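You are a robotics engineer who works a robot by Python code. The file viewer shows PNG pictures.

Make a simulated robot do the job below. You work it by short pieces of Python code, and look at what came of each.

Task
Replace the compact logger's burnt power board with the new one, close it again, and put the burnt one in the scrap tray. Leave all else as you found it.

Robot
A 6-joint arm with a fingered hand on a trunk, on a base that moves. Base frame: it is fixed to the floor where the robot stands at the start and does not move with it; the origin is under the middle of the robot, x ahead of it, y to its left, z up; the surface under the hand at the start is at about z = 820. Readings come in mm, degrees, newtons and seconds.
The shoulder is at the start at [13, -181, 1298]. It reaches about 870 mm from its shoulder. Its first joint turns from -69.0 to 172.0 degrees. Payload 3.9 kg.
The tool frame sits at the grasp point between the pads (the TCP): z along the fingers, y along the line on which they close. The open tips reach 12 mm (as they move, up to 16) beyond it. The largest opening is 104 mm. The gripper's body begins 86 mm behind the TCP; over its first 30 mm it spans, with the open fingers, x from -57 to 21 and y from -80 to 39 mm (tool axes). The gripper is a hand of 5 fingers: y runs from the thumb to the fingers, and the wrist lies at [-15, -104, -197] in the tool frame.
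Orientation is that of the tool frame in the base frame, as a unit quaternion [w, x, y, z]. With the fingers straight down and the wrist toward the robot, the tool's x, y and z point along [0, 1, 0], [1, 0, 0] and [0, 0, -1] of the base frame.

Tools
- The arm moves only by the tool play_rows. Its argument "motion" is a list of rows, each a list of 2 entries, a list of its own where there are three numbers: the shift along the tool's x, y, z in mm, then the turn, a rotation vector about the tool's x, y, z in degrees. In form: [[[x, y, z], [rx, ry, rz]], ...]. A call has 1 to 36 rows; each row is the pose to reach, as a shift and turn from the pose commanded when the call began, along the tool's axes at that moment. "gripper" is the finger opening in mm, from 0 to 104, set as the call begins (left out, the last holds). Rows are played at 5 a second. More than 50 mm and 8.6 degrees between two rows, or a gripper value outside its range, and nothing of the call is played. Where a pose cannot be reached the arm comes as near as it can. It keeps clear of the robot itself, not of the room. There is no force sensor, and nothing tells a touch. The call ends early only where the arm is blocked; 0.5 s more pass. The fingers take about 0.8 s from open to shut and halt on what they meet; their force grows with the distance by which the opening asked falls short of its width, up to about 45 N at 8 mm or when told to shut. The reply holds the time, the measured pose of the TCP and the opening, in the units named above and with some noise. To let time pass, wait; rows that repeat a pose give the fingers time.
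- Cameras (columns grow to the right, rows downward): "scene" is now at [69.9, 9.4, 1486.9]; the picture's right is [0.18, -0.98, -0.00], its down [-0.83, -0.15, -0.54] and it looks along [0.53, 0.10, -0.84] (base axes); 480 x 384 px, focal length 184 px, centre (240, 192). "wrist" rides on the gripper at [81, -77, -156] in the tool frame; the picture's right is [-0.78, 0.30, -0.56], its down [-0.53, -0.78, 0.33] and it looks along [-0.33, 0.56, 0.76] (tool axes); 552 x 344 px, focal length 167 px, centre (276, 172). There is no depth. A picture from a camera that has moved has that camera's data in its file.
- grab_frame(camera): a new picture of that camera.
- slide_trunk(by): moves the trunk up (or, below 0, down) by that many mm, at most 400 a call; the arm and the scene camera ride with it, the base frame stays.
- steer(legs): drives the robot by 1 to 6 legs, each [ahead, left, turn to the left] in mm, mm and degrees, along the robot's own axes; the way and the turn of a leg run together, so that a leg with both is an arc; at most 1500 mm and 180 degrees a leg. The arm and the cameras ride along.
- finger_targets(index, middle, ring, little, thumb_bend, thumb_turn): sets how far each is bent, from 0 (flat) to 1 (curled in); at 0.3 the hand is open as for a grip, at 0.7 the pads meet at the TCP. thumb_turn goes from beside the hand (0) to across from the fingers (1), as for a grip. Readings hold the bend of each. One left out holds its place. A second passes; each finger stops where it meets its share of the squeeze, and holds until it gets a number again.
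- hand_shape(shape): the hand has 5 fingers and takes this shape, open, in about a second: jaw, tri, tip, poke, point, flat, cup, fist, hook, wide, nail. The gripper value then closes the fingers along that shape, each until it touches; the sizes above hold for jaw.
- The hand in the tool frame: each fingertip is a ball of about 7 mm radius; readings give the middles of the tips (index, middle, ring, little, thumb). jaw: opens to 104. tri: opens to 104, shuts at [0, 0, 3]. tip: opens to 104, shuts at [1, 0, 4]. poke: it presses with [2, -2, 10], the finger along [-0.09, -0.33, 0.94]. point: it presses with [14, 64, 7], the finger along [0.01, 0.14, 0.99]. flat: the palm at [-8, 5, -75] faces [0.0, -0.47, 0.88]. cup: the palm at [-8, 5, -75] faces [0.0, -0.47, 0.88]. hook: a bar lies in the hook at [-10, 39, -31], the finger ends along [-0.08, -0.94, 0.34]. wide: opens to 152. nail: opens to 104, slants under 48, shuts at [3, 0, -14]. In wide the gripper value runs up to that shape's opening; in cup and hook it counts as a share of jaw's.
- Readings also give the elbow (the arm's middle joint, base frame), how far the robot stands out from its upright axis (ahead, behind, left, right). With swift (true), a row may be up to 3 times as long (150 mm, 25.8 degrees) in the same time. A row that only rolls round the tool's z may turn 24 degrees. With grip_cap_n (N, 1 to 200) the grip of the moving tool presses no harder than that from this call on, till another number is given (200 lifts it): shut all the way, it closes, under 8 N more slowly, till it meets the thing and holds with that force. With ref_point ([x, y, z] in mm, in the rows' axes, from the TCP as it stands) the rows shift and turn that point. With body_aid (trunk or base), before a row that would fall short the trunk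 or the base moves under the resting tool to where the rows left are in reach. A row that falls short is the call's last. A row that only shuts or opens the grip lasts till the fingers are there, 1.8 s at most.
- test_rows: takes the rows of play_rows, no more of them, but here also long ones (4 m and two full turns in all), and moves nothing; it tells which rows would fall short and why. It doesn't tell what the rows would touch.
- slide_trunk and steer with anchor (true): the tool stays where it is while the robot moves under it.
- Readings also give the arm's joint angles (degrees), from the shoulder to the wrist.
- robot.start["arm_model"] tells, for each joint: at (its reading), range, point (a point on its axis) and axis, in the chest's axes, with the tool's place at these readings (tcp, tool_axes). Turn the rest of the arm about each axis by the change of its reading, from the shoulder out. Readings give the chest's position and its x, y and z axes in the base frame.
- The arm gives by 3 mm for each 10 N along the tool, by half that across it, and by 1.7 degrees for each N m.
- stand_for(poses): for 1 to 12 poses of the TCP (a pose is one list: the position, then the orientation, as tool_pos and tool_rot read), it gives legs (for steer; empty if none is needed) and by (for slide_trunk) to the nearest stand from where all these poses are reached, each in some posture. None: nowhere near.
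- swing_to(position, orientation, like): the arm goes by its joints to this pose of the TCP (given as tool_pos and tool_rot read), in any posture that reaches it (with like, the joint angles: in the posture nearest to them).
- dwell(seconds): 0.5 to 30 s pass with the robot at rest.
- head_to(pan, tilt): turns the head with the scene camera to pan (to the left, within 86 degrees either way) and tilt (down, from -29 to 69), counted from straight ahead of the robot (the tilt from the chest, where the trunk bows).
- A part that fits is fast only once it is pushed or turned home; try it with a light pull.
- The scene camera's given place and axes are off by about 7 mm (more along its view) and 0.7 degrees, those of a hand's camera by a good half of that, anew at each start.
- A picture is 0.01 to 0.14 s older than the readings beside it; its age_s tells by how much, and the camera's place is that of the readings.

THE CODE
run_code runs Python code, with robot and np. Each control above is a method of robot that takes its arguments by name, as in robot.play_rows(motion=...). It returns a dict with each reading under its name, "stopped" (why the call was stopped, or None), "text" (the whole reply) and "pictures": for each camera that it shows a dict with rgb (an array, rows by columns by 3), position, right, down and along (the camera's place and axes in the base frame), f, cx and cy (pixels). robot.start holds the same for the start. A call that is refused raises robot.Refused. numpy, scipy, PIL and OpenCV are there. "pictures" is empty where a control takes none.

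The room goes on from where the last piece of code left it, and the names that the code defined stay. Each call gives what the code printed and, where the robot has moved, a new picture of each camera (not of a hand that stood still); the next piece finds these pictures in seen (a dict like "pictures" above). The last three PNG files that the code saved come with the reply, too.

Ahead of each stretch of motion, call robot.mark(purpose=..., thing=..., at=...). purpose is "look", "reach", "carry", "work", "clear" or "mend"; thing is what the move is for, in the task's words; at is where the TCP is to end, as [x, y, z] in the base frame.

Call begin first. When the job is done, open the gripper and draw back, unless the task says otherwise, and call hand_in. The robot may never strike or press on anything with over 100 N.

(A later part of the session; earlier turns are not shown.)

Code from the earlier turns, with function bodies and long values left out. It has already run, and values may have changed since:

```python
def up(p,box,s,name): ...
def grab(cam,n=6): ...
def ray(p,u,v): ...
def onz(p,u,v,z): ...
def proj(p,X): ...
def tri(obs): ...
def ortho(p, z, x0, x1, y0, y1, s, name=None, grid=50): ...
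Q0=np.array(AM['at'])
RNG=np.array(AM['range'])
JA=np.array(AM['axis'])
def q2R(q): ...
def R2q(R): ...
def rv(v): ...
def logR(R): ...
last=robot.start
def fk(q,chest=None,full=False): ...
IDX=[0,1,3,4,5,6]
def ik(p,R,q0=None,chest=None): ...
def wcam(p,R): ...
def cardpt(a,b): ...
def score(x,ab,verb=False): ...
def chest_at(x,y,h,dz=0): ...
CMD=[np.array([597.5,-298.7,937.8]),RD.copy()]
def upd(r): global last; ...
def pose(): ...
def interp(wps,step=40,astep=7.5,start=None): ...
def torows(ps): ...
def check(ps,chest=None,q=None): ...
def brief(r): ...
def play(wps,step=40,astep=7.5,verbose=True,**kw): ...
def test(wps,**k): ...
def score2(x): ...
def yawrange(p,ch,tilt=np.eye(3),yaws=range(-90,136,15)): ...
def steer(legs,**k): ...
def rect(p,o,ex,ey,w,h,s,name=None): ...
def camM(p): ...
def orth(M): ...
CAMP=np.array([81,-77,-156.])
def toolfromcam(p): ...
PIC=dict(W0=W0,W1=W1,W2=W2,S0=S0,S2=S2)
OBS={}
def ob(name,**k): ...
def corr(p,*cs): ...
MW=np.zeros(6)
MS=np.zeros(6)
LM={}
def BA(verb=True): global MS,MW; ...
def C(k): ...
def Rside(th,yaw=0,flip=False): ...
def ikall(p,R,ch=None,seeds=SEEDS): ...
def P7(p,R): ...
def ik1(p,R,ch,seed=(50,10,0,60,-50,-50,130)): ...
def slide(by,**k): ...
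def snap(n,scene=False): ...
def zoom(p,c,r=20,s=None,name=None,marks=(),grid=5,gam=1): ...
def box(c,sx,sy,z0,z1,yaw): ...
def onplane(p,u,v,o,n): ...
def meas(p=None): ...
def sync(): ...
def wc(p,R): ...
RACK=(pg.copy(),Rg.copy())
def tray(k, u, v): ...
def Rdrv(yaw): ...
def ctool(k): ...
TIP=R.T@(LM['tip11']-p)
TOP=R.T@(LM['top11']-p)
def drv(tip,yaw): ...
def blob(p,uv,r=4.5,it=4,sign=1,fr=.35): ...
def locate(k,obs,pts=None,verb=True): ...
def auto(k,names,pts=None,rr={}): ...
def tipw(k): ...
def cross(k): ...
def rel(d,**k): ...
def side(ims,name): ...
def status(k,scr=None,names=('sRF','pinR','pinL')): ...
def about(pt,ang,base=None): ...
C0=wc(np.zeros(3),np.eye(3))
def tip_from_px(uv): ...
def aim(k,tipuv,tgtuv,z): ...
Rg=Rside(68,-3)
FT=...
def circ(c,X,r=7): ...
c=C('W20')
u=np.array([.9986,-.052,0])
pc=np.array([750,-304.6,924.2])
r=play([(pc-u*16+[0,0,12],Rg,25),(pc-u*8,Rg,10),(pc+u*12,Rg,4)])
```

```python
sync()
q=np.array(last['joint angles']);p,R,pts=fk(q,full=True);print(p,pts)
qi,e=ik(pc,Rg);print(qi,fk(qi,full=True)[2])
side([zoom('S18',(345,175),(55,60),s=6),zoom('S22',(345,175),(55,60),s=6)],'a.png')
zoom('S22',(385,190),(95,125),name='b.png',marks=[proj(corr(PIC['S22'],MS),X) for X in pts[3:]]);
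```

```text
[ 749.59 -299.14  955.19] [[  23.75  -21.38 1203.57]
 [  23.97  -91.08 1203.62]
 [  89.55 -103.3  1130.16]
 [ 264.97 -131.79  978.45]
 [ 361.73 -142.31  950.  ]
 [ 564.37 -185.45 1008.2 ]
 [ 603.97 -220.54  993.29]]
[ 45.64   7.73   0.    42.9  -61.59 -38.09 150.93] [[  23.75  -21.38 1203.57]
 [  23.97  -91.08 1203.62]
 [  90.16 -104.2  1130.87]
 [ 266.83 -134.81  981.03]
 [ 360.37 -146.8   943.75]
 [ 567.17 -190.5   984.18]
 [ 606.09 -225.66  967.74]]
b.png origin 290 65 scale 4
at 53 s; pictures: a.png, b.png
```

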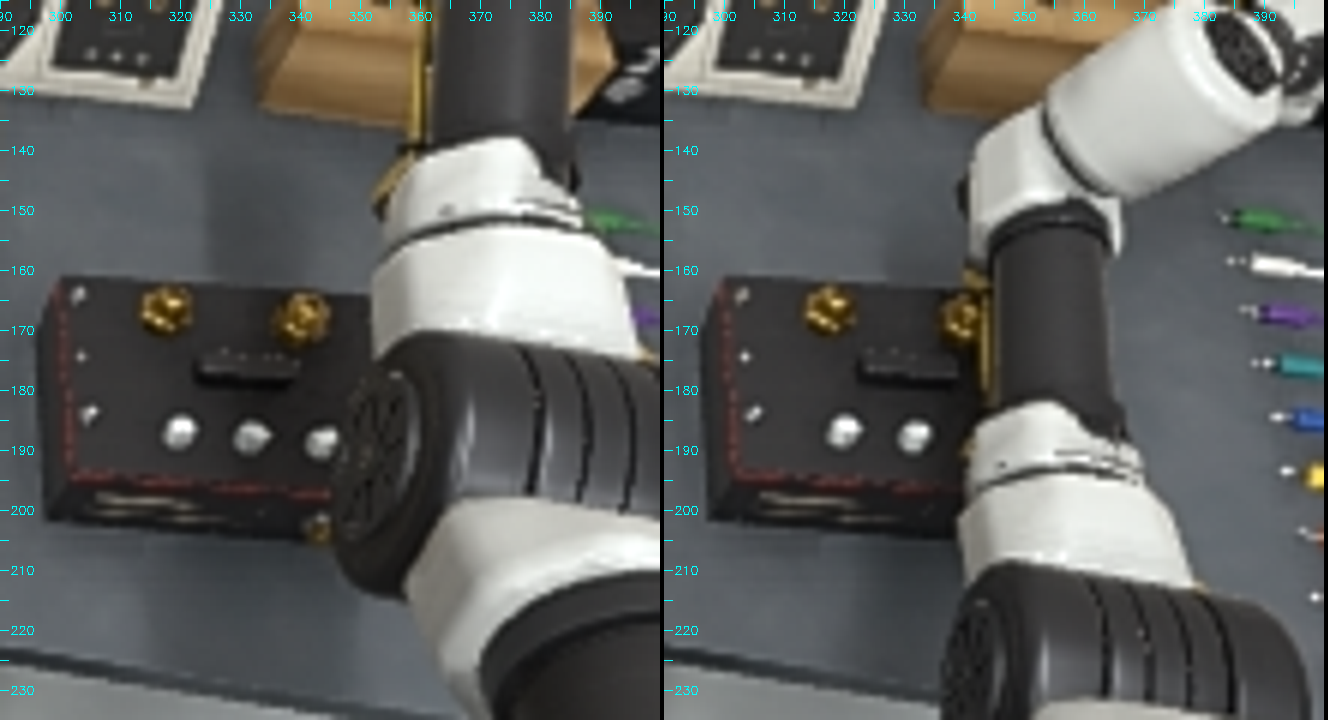

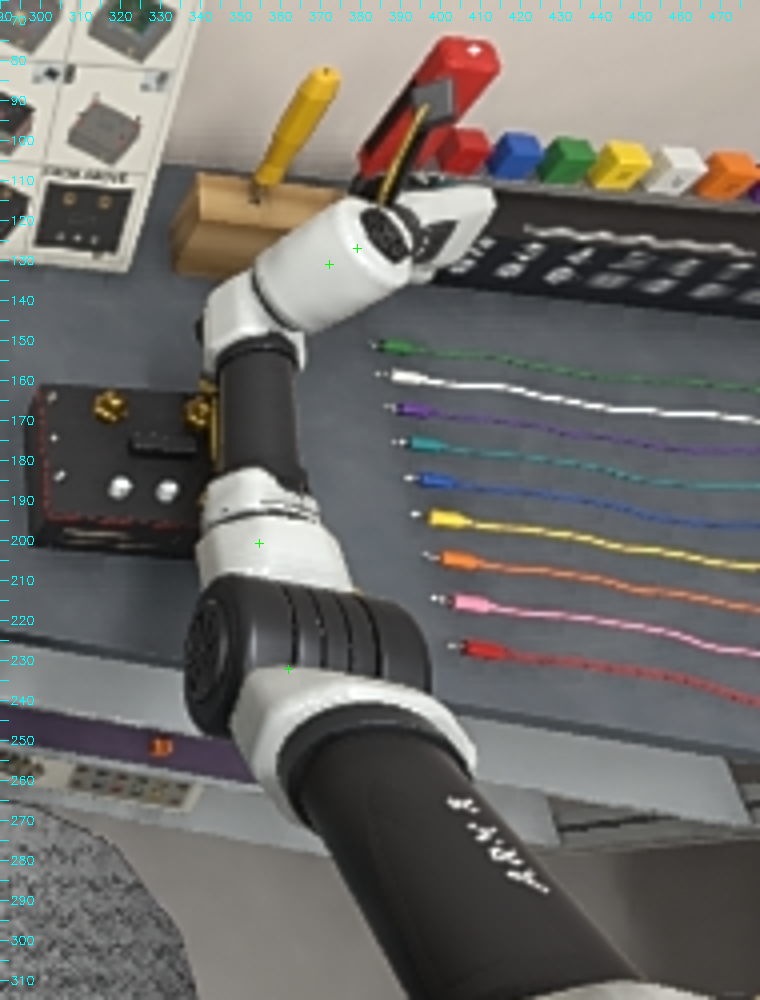

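```python
def armspheres(q,chest=None):
    p,R,pts=fk(q,chest,True)
    cp,cR=chest if chest is not None else (np.array(last['chest position']),np.array(last['chest axes']).T)
    Rr=np.eye(3)
    for i in (0,1,3): Rr=Rr@rv(JA[i]/np.linalg.norm(JA[i])*(q[i]-Q0[i]))
    a=cR@Rr@JA[4];e=pts[4]+a*((pts[5]-pts[4])@a)
    S=[(pts[3],72)]+[(pts[4]+(e-pts[4])*t,50) for t in np.linspace(-.2,1,7)]+[(e+(pts[5]-e)*t,48) for t in(.5,1,1.5)]
    S+=[(pts[6]+(p+R@[-15,-15,-115]-pts[6])*t,42) for t in(0,.5,1)]+[(p+R@CAMP,28)]
    return S
BOXES={'bench':([320,-1000,700],[930,485,826]),'logger':([412,-205,820],[548,-12,906]),'block':([750,-357,820],[832,-165,889]),'yellow':([780,-235,880],[812,-203,1016]),'wall':([925,-1000,0],[1200,1000,2000])}
def clearance(q,chest=None):
    best=(1e9,'',0)
    for i,(c,r) in enumerate(armspheres(q,chest)):
        for n,(lo,hi) in BOXES.items():
            d=np.linalg.norm(np.maximum(0,np.maximum(lo-c,c-hi)))-r
            if d<best[0]: best=(round(float(d)),n,i)
        if -140<c[1]<310:
            d=(c-np.array([748,0,822]))@np.array([-.857,0,.515])-r
            if d<best[0]: best=(round(float(d)),'card',i)
    return best
def check(ps,chest=None,q=None):
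    q=np.array(last['joint angles']) if q is None else q; worst=0; mm=1e9;cl=(1e9,)
    for p,R in ps:
        q,e=ik(p,R,q,chest); worst=max(worst,e); mm=min(mm,np.min(np.minimum(q-RNG[:,0],RNG[:,1]-q)[IDX]));cl=min(cl,clearance(q,chest))
    return float(round(worst,1)),float(round(mm,1)),np.round(q).astype(int)[IDX].tolist(),cl
print(clearance(np.array(last['joint angles'])),check([(pc,Rg)]))
for th in (55,50,45,40): print(th,check([(pc+u*12,Rside(th,-3))]))
print('grasp',check([RACK]))
ob('redjack',W22=(263.4,165.8));print(onz(corr(PIC['W22'],MW),197.6,151.6,1044.5))
```

```text
(-5, 'logger', 3) (0.0, 21.1, [46, 8, 43, -62, -38, 151], (-25, 'logger', 6))
55 (0.0, 29.4, [54, 6, 36, -50, -46, 132], (22, 'logger', 6))
50 (0.0, 29.1, [57, 6, 33, -46, -49, 126], (40, 'logger', 5))
45 (0.0, 26.8, [61, 6, 29, -44, -52, 122], (56, 'logger', 5))
40 (0.0, 18.9, [67, 6, 21, -44, -54, 120], (67, 'yellow', 14))
grasp (0.0, 25.2, [57, 7, 34, -60, -39, 147], (41, 'logger', 5))
[ 790.4  -308.43 1044.5 ]
at 53 s; pictures: none, as the robot has not moved
```

```python
Rp=Rside(48,-3);pc=np.array([750.8,-304.7,923.9])
robot.mark(purpose='mend',thing="red end of the screwdriver's direction slide",at=[744,-304,924])
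wp=[(pc-u*12+[0,0,16],Rside(54,-3),20),(pc-u*7,Rp,10)]
print(check(interp(wp)))
r=play(wp)
snap('23');print(r['fingertips'][0],toolfromcam(PIC['W23'])[0]-CMD[0])
c=corr(PIC['W23'],MW)
zoom('W23',(265,200),(40,30),name='a.png',marks=[proj(c,[762,-304.7,922.8]),circ(C0,np.array(r['fingertips'][0]))]);
```

```text
(0.0, 29.0, [53, 6, 43, -42, -55, 120], (4, 'logger', 3))
t 54.2 stop None pos [ 744.2 -304.   922.1] err [ 0.4  0.3 -1.8] rerr [0.2 0.2 0.1] w 0.1 q [52.7, 5.8, 0.0, 44.6, -41.9, -55.7, 119.2]
[2.0, -0.2, 3.9] [ 1.15 -0.3  -1.64]
a.png origin 225 170 scale 16
at 54 s; pictures: scene, wrist, a.png
```

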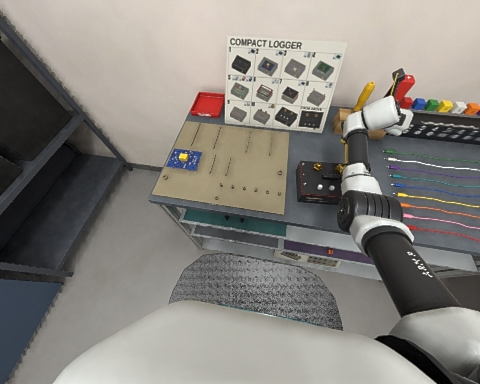

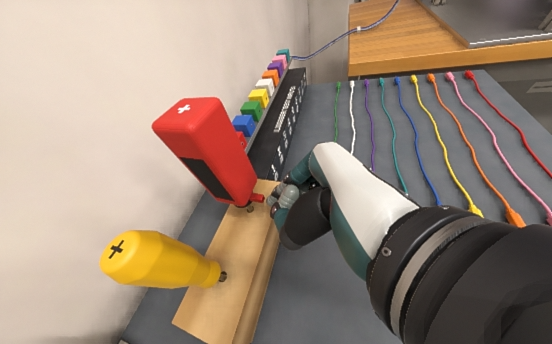

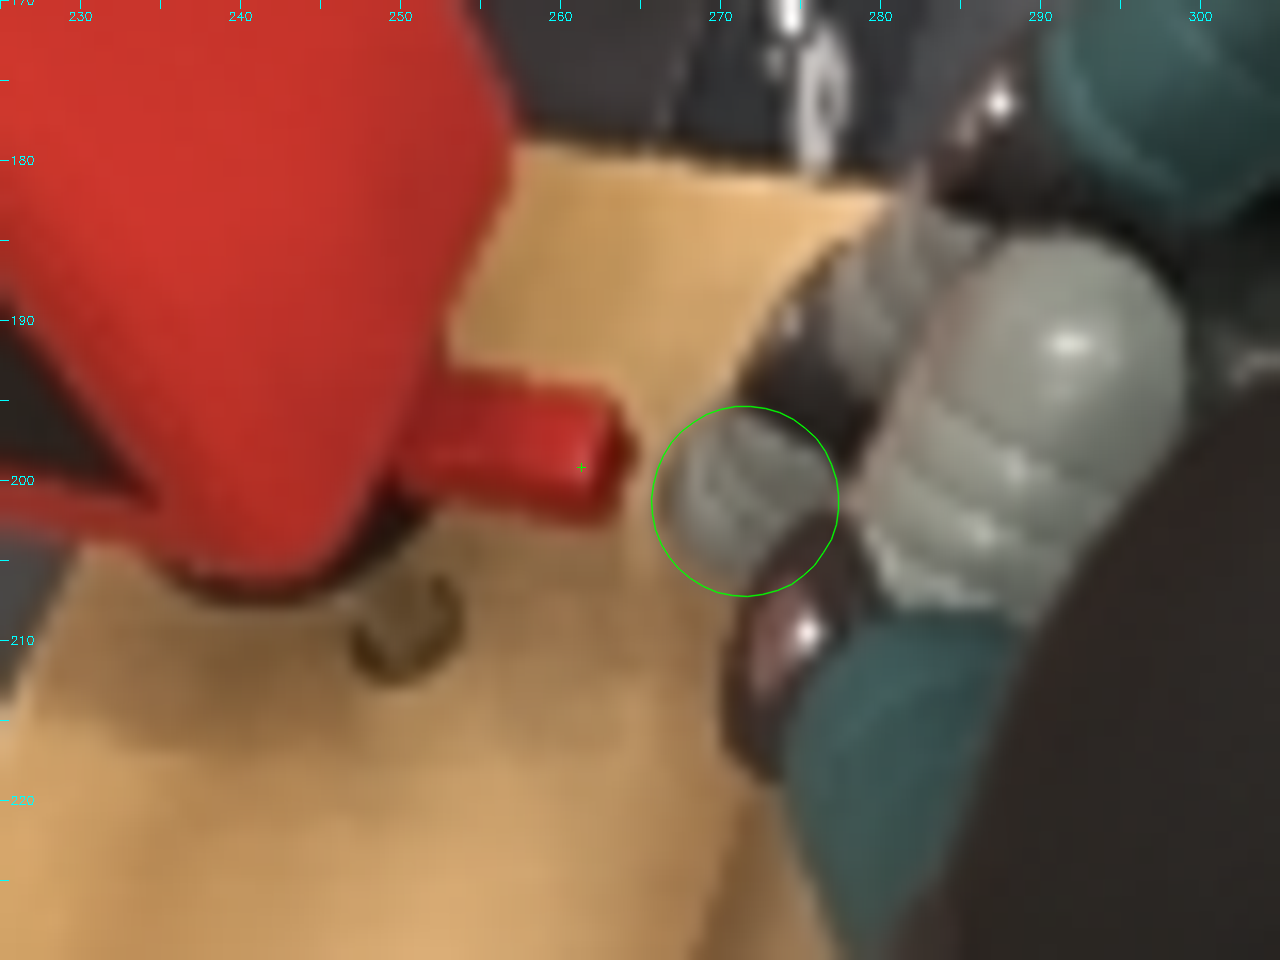

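```python
robot.mark(purpose='work',thing="red end of the screwdriver's direction slide",at=[760,-305,925])
p0=CMD[0].copy()
r=play([(p0+u*4+[0,0,1.5],Rp,4),(p0+u*16+[0,0,1.5],Rp,4)])
snap('24');print(r['fingertips'][0],toolfromcam(PIC['W24'])[0]-CMD[0])
zoom('W24',(265,200),(40,30),name='a.png');
```

```text
t 55.6 stop None pos [ 760.1 -304.6  925. ] err [ 0.3  0.6 -0.4] rerr [0.2 0.2 0.1] w 0.1 q [57.3, 5.8, 0.0, 35.9, -44.2, -52.4, 122.5]
[3.0, -0.8, 1.6] [-0.5  -0.01 -0.14]
a.png origin 225 170 scale 16
at 56 s; pictures: scene, wrist, a.png
```

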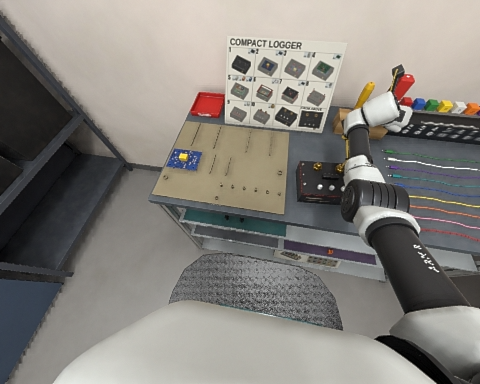

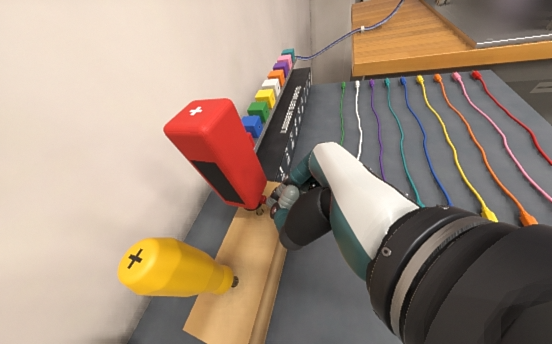

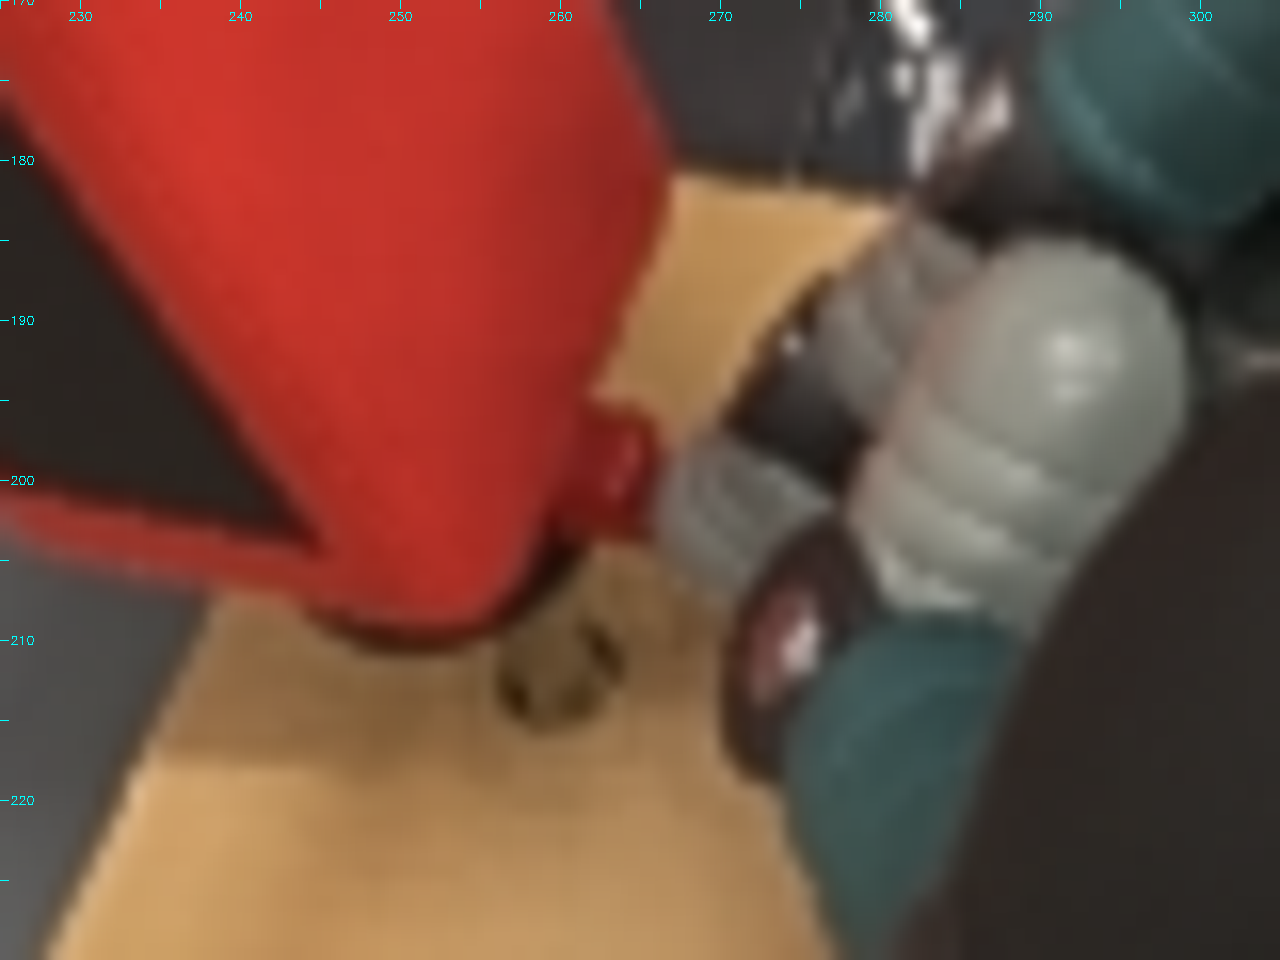

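```python
robot.mark(purpose='reach',thing='red power screwdriver',at=[788,-307,989])
wp=[(CMD[0]-u*14+[0,0,4],Rp,14),(np.array([738,-304,1000.]),Rside(66,-3),25)]
print(check(interp(wp)))
r=play(wp)
r=upd(robot.hand_shape(shape='jaw'))
snap('25');print(r['fingertips'],toolfromcam(PIC['W25'])[0]-CMD[0])
zoom('W25',(245,205),(55,45),name='a.png');
```

```text
(0.0, 29.0, [46, 7, 60, -46, -50, 129], (27, 'logger', 3))
t 57.1 stop None pos [ 739.5 -304.2  999.7] err [ 1.5 -0.2 -0.3] rerr [ 0.2 -0.1 -0. ] w 0.1 q [45.8, 6.9, 0.0, 60.5, -45.8, -50.1, 128.2]
[[5.3, 55.1, 3.6], [-10.8, 51.7, 4.8], [-28.4, 52.9, 1.3], [-42.6, 47.5, -14.2], [0.2, -56.1, 3.0]] [ 1.08 -1.18 -1.4 ]
a.png origin 190 160 scale 11
at 58 s; pictures: scene, wrist, a.png
```

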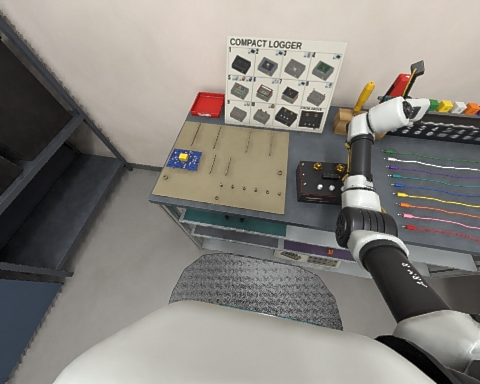

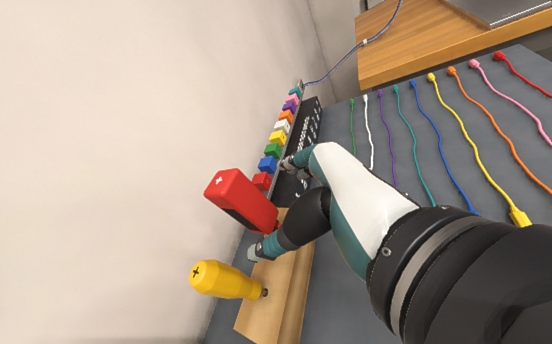

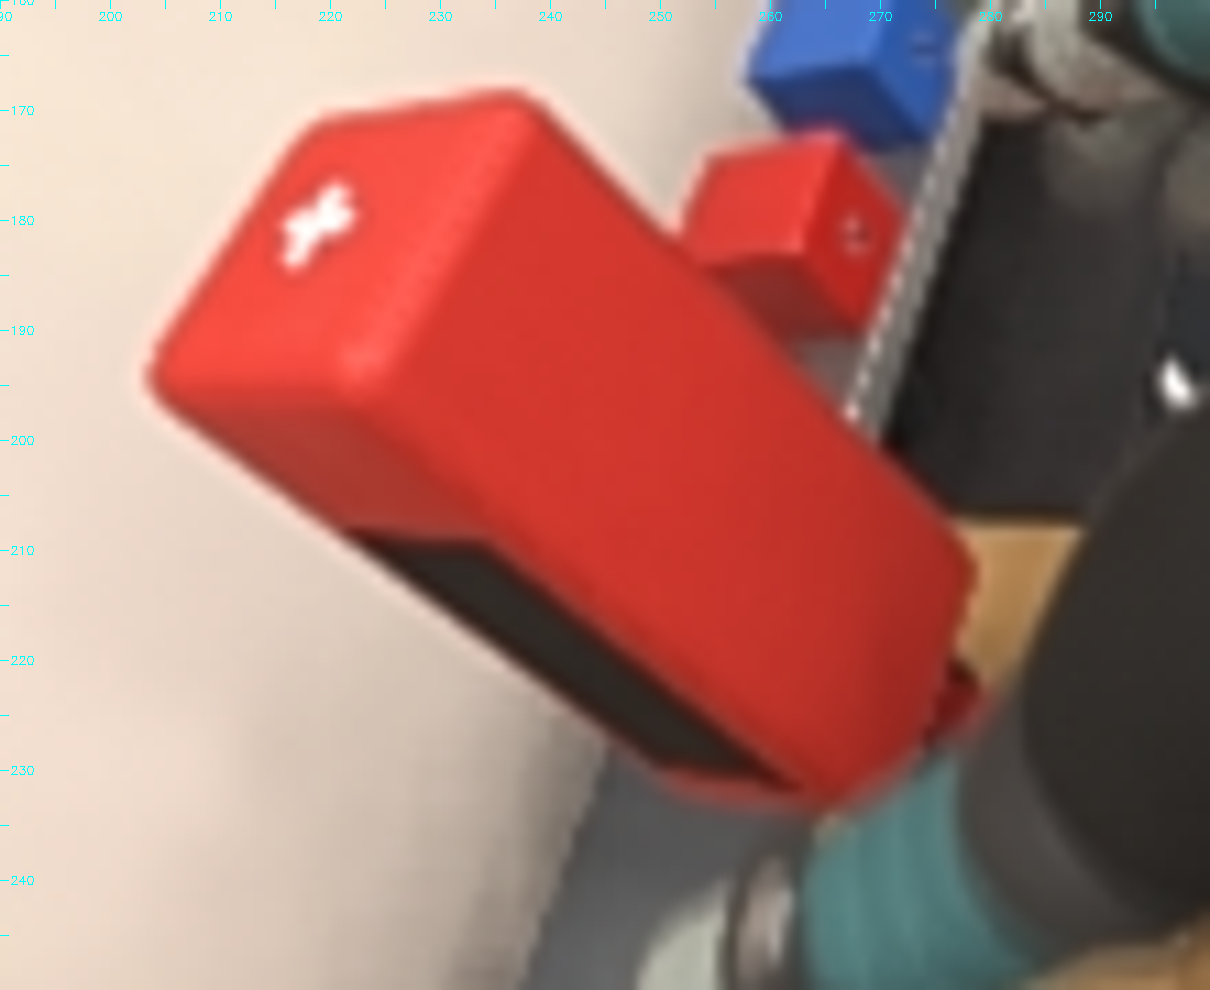

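```python
locate('W25',{'redjack':(267.5,181.2),'yTop':blob(PIC['W25'],(195.5,272),r=7,sign=-1)})
top=onz(C('W25'),218.8,180.4,1044.5);print(top,ctool('W25')[0]-CMD[0])
axis=LM['rHole2']+(top-LM['rHole2'])*(100/156.)
off=np.array([1,-.7,-1.2])
pg=np.array([axis[0]-1.5,axis[1]-.3,989.])-off;print(pg)
r=play([(pg-Rg[:,2]*25,Rg,15),(pg,Rg,15)],gripper=70)
snap('26')
r=play([(pg,Rg)],gripper=0);print(r['fingertips'])
snap('27');print(cross('W27'))
RACK=(pg.copy(),Rg.copy())
robot.mark(purpose='carry',thing='red power screwdriver to the lid screws',at=[530,-186,1075])
r=play([(pg+[0,0,20],Rg,10),(pg+[0,0,88],Rg,23)]);print(r['fingertips'])
snap('28');print(cross('W28'))
zoom('W28',(320,254),(25,20),name='a.png',grid=1);
for yaw in(60,75,90): print(yaw,[check([drv(LM.get('s'+n,np.array([437.9,-30.7,885.2])),yaw)],q=np.array([15,40,0,100,80,-50,40.])) for n in('RB','RF','LB','LF')])
```

```text
W25 corr [-0.17  0.31  0.17 -0.07  0.04  0.04] {'redjack': [0.1, 0.2], 'yTop': [-0.1, -0.1]}
[ 793.06 -307.93 1044.5 ] [ 1.26 -0.83 -1.79]
[ 789.59 -306.1   990.2 ]
t 61.7 stop None pos [ 790.2 -306.1  989.5] err [ 0.6 -0.  -0.7] rerr [ 0.2  0.  -0. ] w 67.4 q [56.5, 7.0, 0.0, 36.1, -58.7, -39.7, 145.3]
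t 64.0 stop None pos [ 789.9 -303.6  988. ] err [ 0.3  2.5 -2.2] rerr [0.5 0.  0.2] w 25.5 q [56.4, 6.9, 0.0, 36.3, -58.3, -39.7, 145.2]
[[17.9, 23.1, 3.0], [-10.1, 22.5, 3.6], [-26.0, 23.7, -0.4], [-42.8, 20.7, -12.0], [0.9, -27.6, 2.9]]
[242.15 172.28]
t 65.5 stop None pos [ 790.6 -305.4 1076.3] err [ 1.   0.7 -1.9] rerr [0.2 0.1 0.1] w 27.1 q [60.9, 6.3, 0.0, 45.7, -47.9, -48.3, 129.2]
[[5.8, 24.2, 3.5], [-10.6, 22.2, 2.7], [-26.8, 21.4, 0.1], [-42.8, 20.7, -12.0], [1.4, -26.6, 3.5]]
[243.38 170.46]
a.png origin 295 234 scale 25
60 [(0.0, 19.0, [3, 55, 125, 44, -38, 89], (146, 'logger', 13)), (41.1, 18.9, [-21, 74, 125, -8, -16, 148], (125, 'logger', 13)), (0.0, 9.7, [16, -7, 134, 15, -78, 58], (117, 'bench', 1)), (27.3, 0.0, [7, -4, 144, 19, -78, 59], (124, 'logger', 13))]
75 [(0.0, 27.5, [9, 61, 116, 83, -37, 56], (152, 'logger', 13)), (32.6, 0.0, [-9, 98, 115, 164, -13, -2], (146, 'logger', 13)), (0.0, 13.8, [18, 12, 130, 41, -73, 60], (112, 'bench', 1)), (5.8, 0.0, [4, 25, 144, 44, -65, 70], (132, 'logger', 13))]
90 [(0.0, 41.7, [22, 55, 102, 104, -57, 31], (155, 'logger', 13)), (3.7, 0.0, [-6, 94, 108, 164, -32, -7], (158, 'logger', 13)), (0.0, 22.2, [23, 23, 122, 65, -71, 51], (114, 'bench', 1)), (0.0, 6.4, [7, 41, 138, 69, -56, 61], (133, 'logger', 13))]
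at 66 s; pictures: scene, wrist, a.png
```

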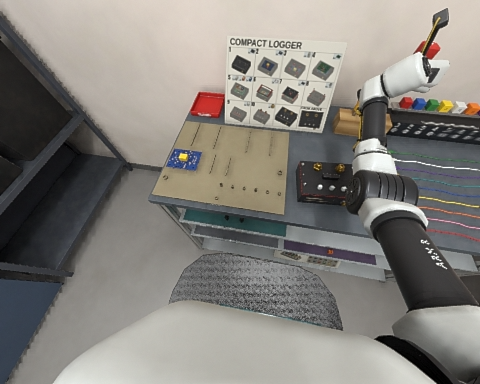

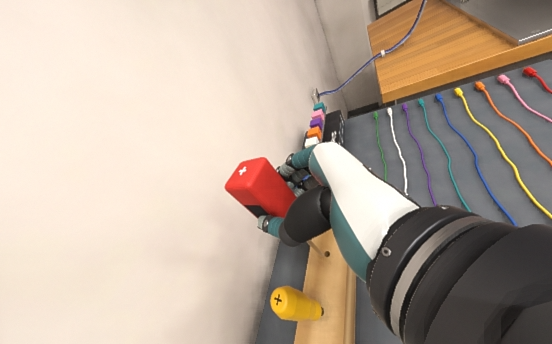

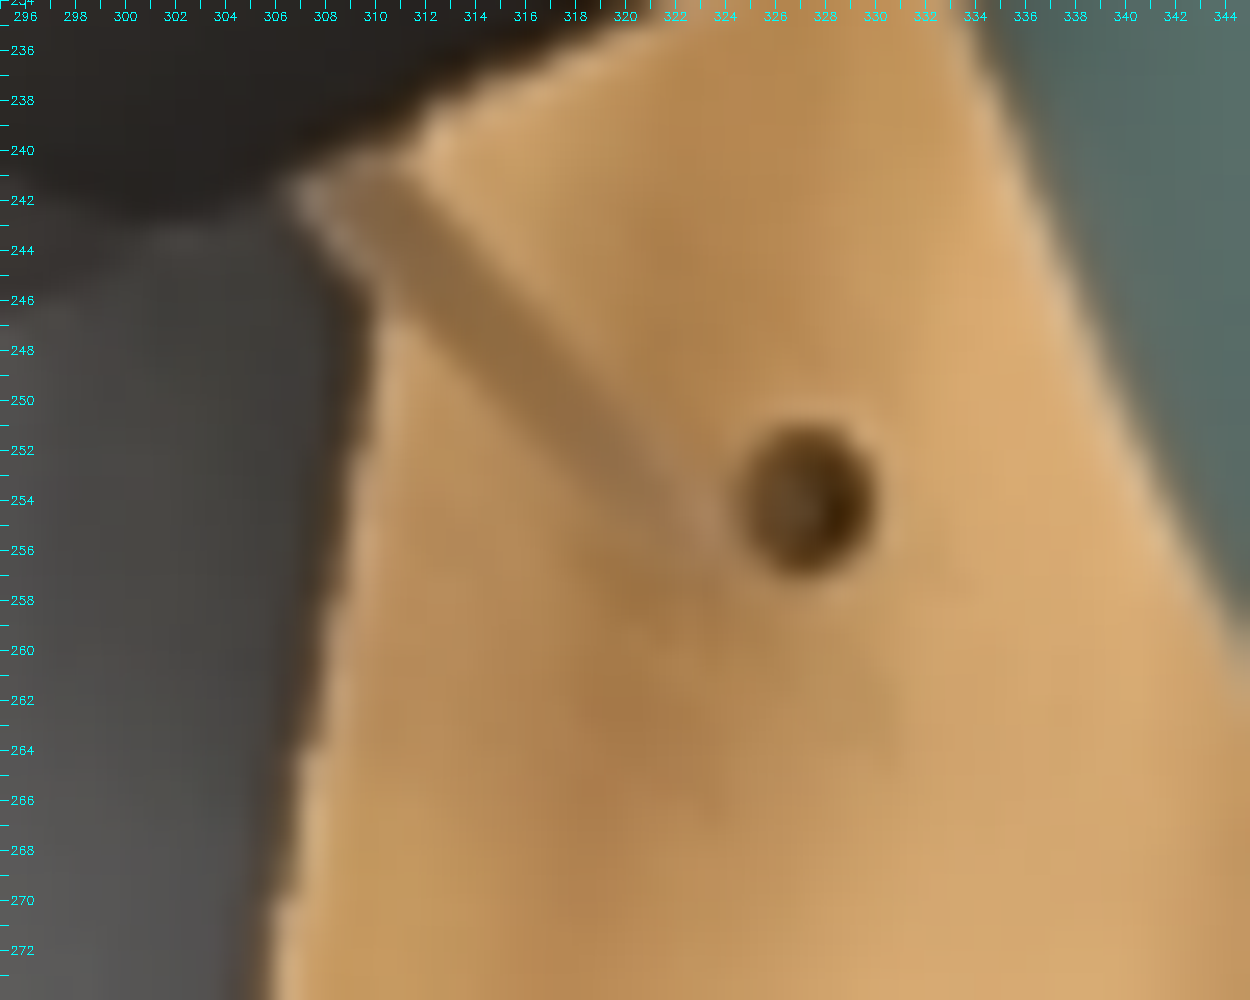

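```python
LM['sLF']=LM['sLB']+LM['sRF']-LM['sRB'];print(LM['sLF'])
def chest_shift(dx,dy,dz=0): return (np.array(last['chest position'])+[dx,dy,dz],np.array(last['chest axes']).T)
for d in((-100,80),(-130,80),(-130,120)):
  for yaw in(60,70): print(d,yaw,[check([drv(LM['s'+n],yaw)],chest_shift(*d),q=np.array([15,40,0,100,80,-50,40.]))[:3] for n in('RB','RF','LB','LF')],check([drv((425,40,835),yaw+10)],chest_shift(*d),q=np.array([15,40,0,100,80,-50,40.])))
```

```text
[437.97 -30.7  885.2 ]
(-100, 80) 60 [(0.0, 47.9, [29, 43, 96, 64, -49, 56]), (0.0, 31.9, [1, 71, 112, 68, -22, 76]), (0.0, 31.6, [28, 15, 112, 32, -64, 64]), (0.0, 15.0, [14, 25, 129, 33, -62, 75])] (0.0, 17.1, [12, 11, 127, 37, -65, 57], (89, 'logger', 13))
(-100, 80) 70 [(0.0, 57.4, [35, 44, 87, 81, -56, 39]), (0.0, 40.3, [11, 68, 104, 100, -34, 43]), (0.0, 36.2, [30, 22, 108, 49, -63, 56]), (0.0, 19.1, [15, 35, 125, 51, -57, 69])] (0.0, 21.5, [15, 20, 122, 54, -63, 52], (85, 'logger', 13))
(-130, 80) 60 [(0.0, 55.7, [36, 38, 88, 63, -53, 51]), (0.0, 37.7, [14, 57, 106, 69, -37, 65]), (0.0, 36.1, [32, 13, 105, 32, -63, 61]), (0.0, 21.1, [19, 21, 123, 33, -64, 71])] (0.0, 23.1, [17, 9, 121, 37, -65, 55], (89, 'logger', 13))
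(-130, 80) 70 [(0.0, 55.3, [42, 39, 78, 77, -60, 34]), (0.0, 46.4, [22, 57, 98, 90, -46, 43]), (0.0, 41.8, [35, 19, 100, 48, -63, 52]), (0.0, 25.3, [21, 29, 119, 51, -60, 63])] (0.0, 27.9, [20, 17, 116, 53, -65, 49], (85, 'logger', 13))
(-130, 120) 60 [(0.0, 62.3, [38, 42, 82, 70, -52, 44]), (0.0, 43.8, [15, 62, 100, 82, -35, 56]), (0.0, 40.6, [32, 21, 103, 39, -60, 62]), (0.0, 23.2, [17, 33, 121, 41, -56, 74])] (0.0, 24.3, [15, 21, 120, 45, -59, 58], (89, 'logger', 13))
(-130, 120) 70 [(0.0, 53.1, [47, 41, 69, 82, -62, 27]), (0.0, 54.3, [24, 59, 90, 99, -48, 34]), (0.0, 46.4, [35, 26, 98, 56, -61, 51]), (0.0, 28.2, [19, 39, 116, 60, -53, 63])] (0.0, 29.8, [19, 27, 114, 62, -59, 49], (85, 'logger', 13))
at 66 s; pictures: none, as the robot has not moved
```

```python
TIP0,TOP0=TIP.copy(),TOP.copy()
TIP=tip_from_px((322.5,255.5));TOP=C0['position']+ray(C0,*cross('W28'))*np.linalg.norm(TOP0-C0['position']);print(TIP,TOP)
steer([[-130,100,0]])
OFF=np.zeros(3);ROFF=np.eye(3)
h=drv(LM['sRB']+[0,0,25],65)
mid=drv(LM['sRB']+[45,-10,42],35)
print(check(interp([mid,h])))
r=play([mid,h],step=30,astep=6.5);print(r['fingertips'])
snap('29',True);print(cross('W29'))
zoom('W29',(322,256),(20,16),name='a.png',grid=1)
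s=corr(PIC['S29'],MS);u=proj(s,LM['sRB']+[0,0,20]);zoom('S29',u,(16,13),name='b.png',grid=1);zoom('S29',u+[0,-15],(60,50),name='c.png');
```

```text
[-154.09  -10.3    61.59] [ 54.63  -0.68 -22.71]
None [-131.9, 189.7, 0.1] [660.8, -206.7, 1077.1] [0.013, 0.829, -0.023, 0.558] [808.0, 314.0, 287.0, 457.0] [-140.9, 187.7, 1204.9]
(0.0, 31.6, [42, 42, 80, 76, -56, 41], (114, 'logger', 4))
t 71.1 stop None pos [ 532.7 -186.5 1077.6] err [-0.   0.5  1.2] rerr [ 0.1 -0.1 -0.1] w 27.4 q [41.6, 41.4, 0.0, 82.0, 74.8, -56.4, 42.1]
[[2.6, 27.1, 4.5], [-10.9, 23.1, 4.1], [-27.8, 18.9, 0.5], [-42.8, 20.7, -12.0], [2.1, -25.8, 2.3]]
[247.55 166.38]
a.png origin 302 240 scale 31
b.png origin 364 125 scale 38
c.png origin 320 73 scale 10
at 71 s; pictures: scene, wrist, a.png, b.png, c.png
```

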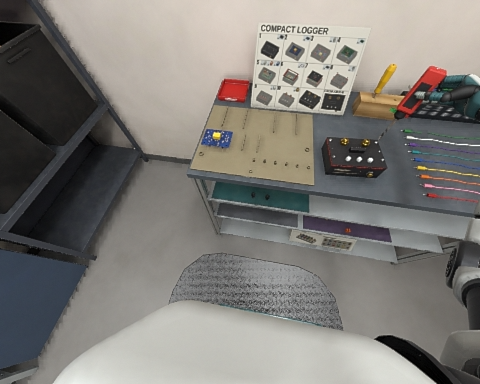

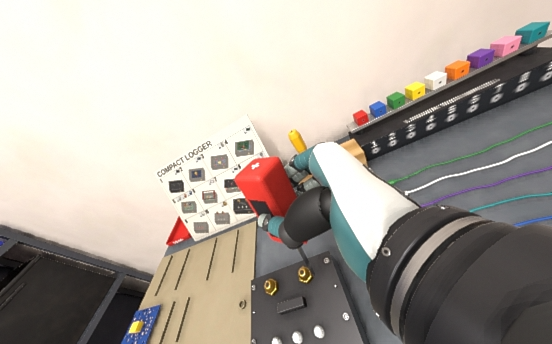

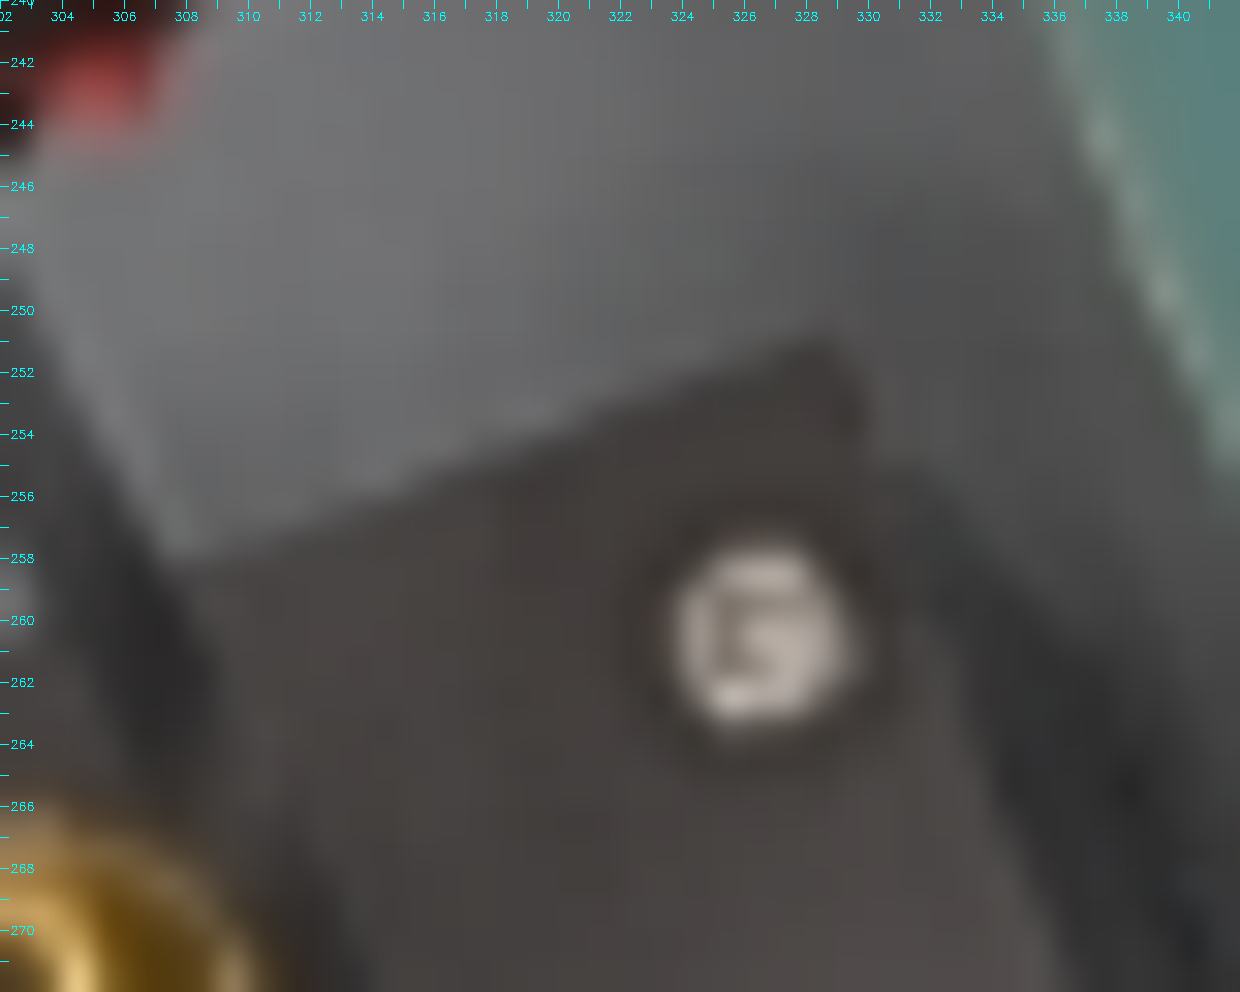

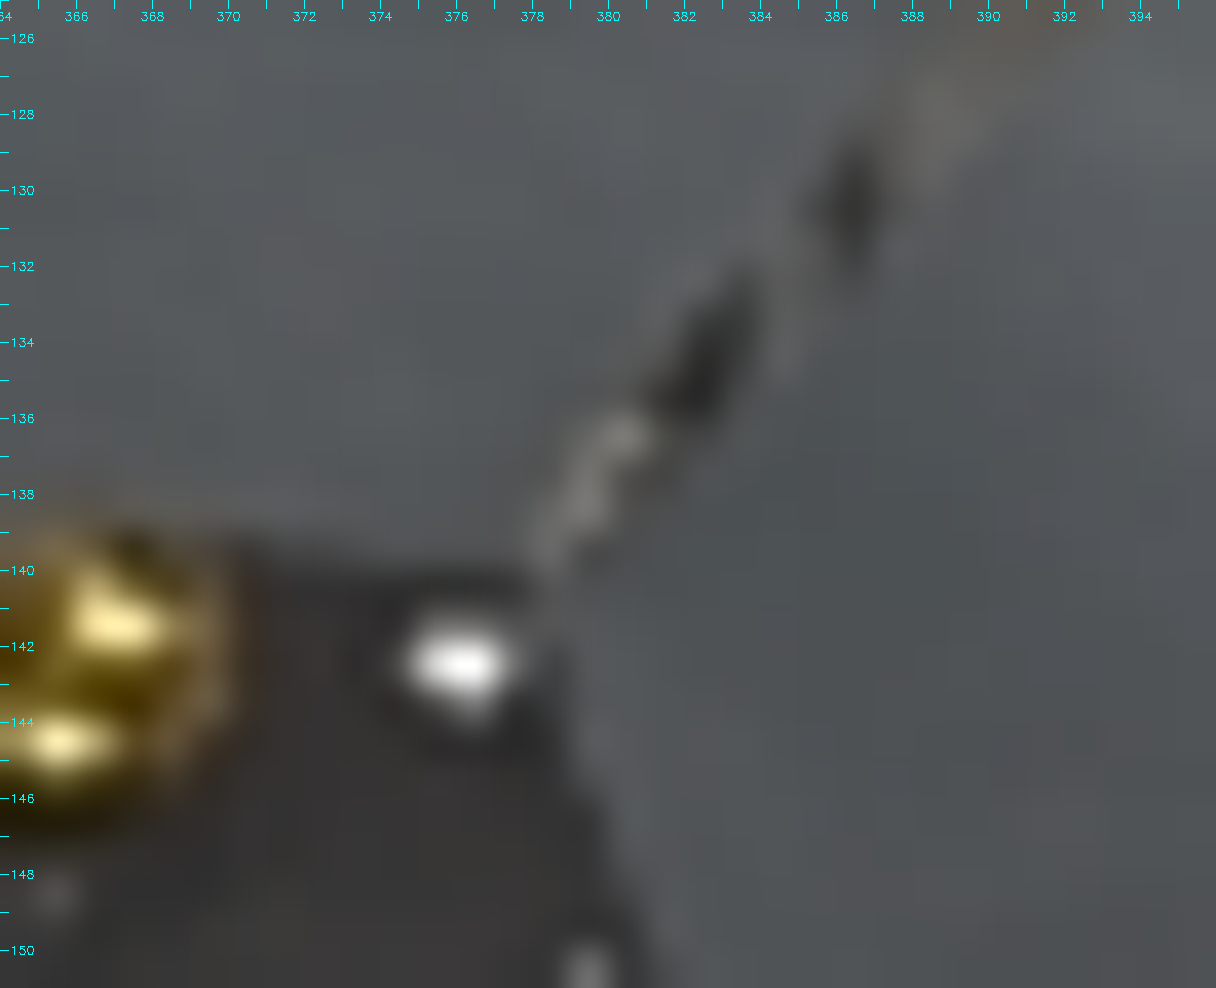

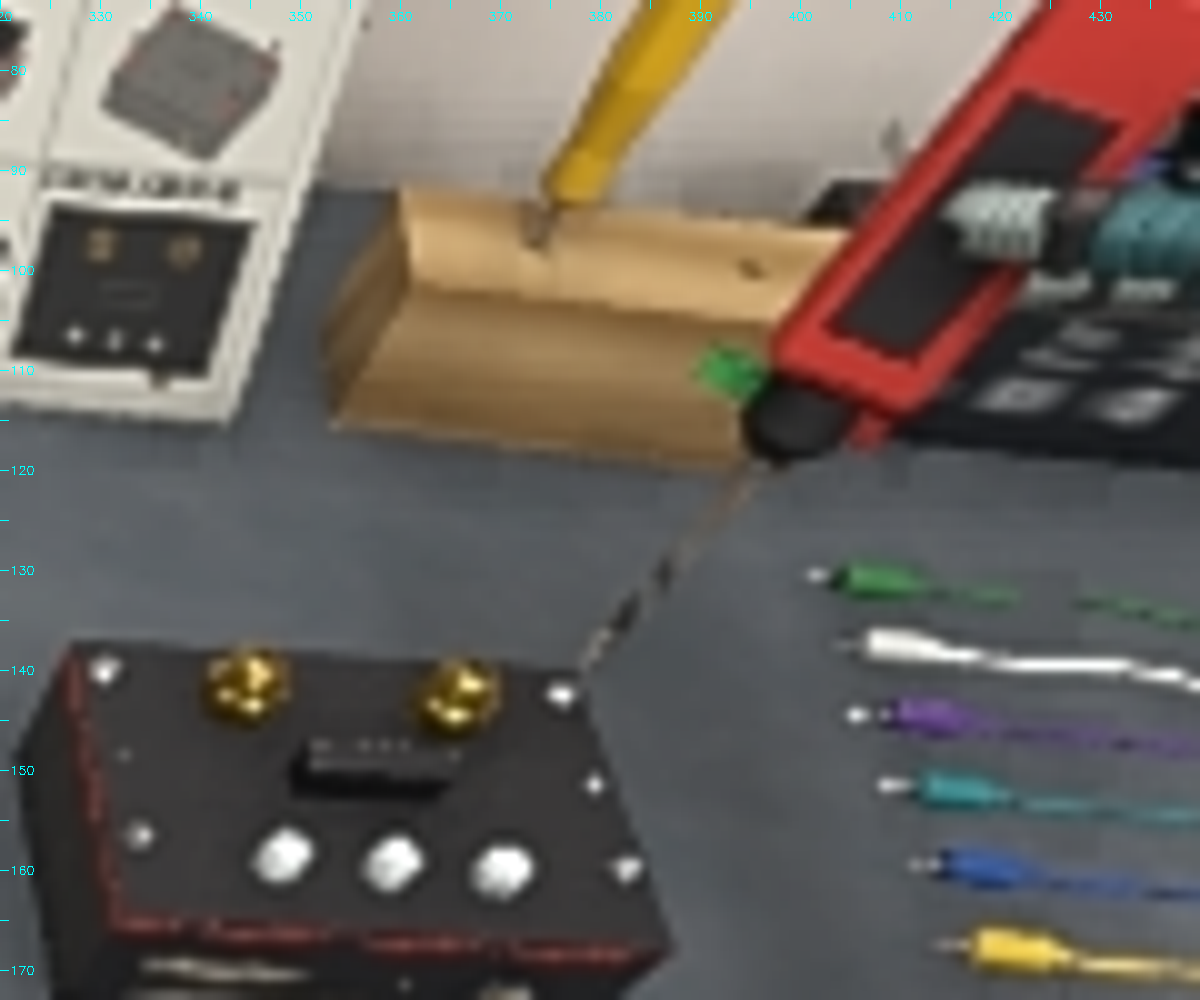

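```python
print(last['bend'],last['fingertips'])
zoom('W29',(285,220),(65,65),name='a.png',gam=.7);zoom('S29',(425,100),(50,45),name='b.png');zoom('W29',(306,260),(14,12),name='c.png',gam=.5,grid=1);
```

```text
[0.55, 0.58, 0.61, 0.61, 0.55, 1.0] [[2.6, 27.1, 4.5], [-10.9, 23.1, 4.1], [-27.8, 18.9, 0.5], [-42.8, 20.7, -12.0], [2.1, -25.8, 2.3]]
a.png origin 220 155 scale 7
b.png origin 375 55 scale 11
c.png origin 292 248 scale 41
at 71 s; pictures: a.png, b.png, c.png
```

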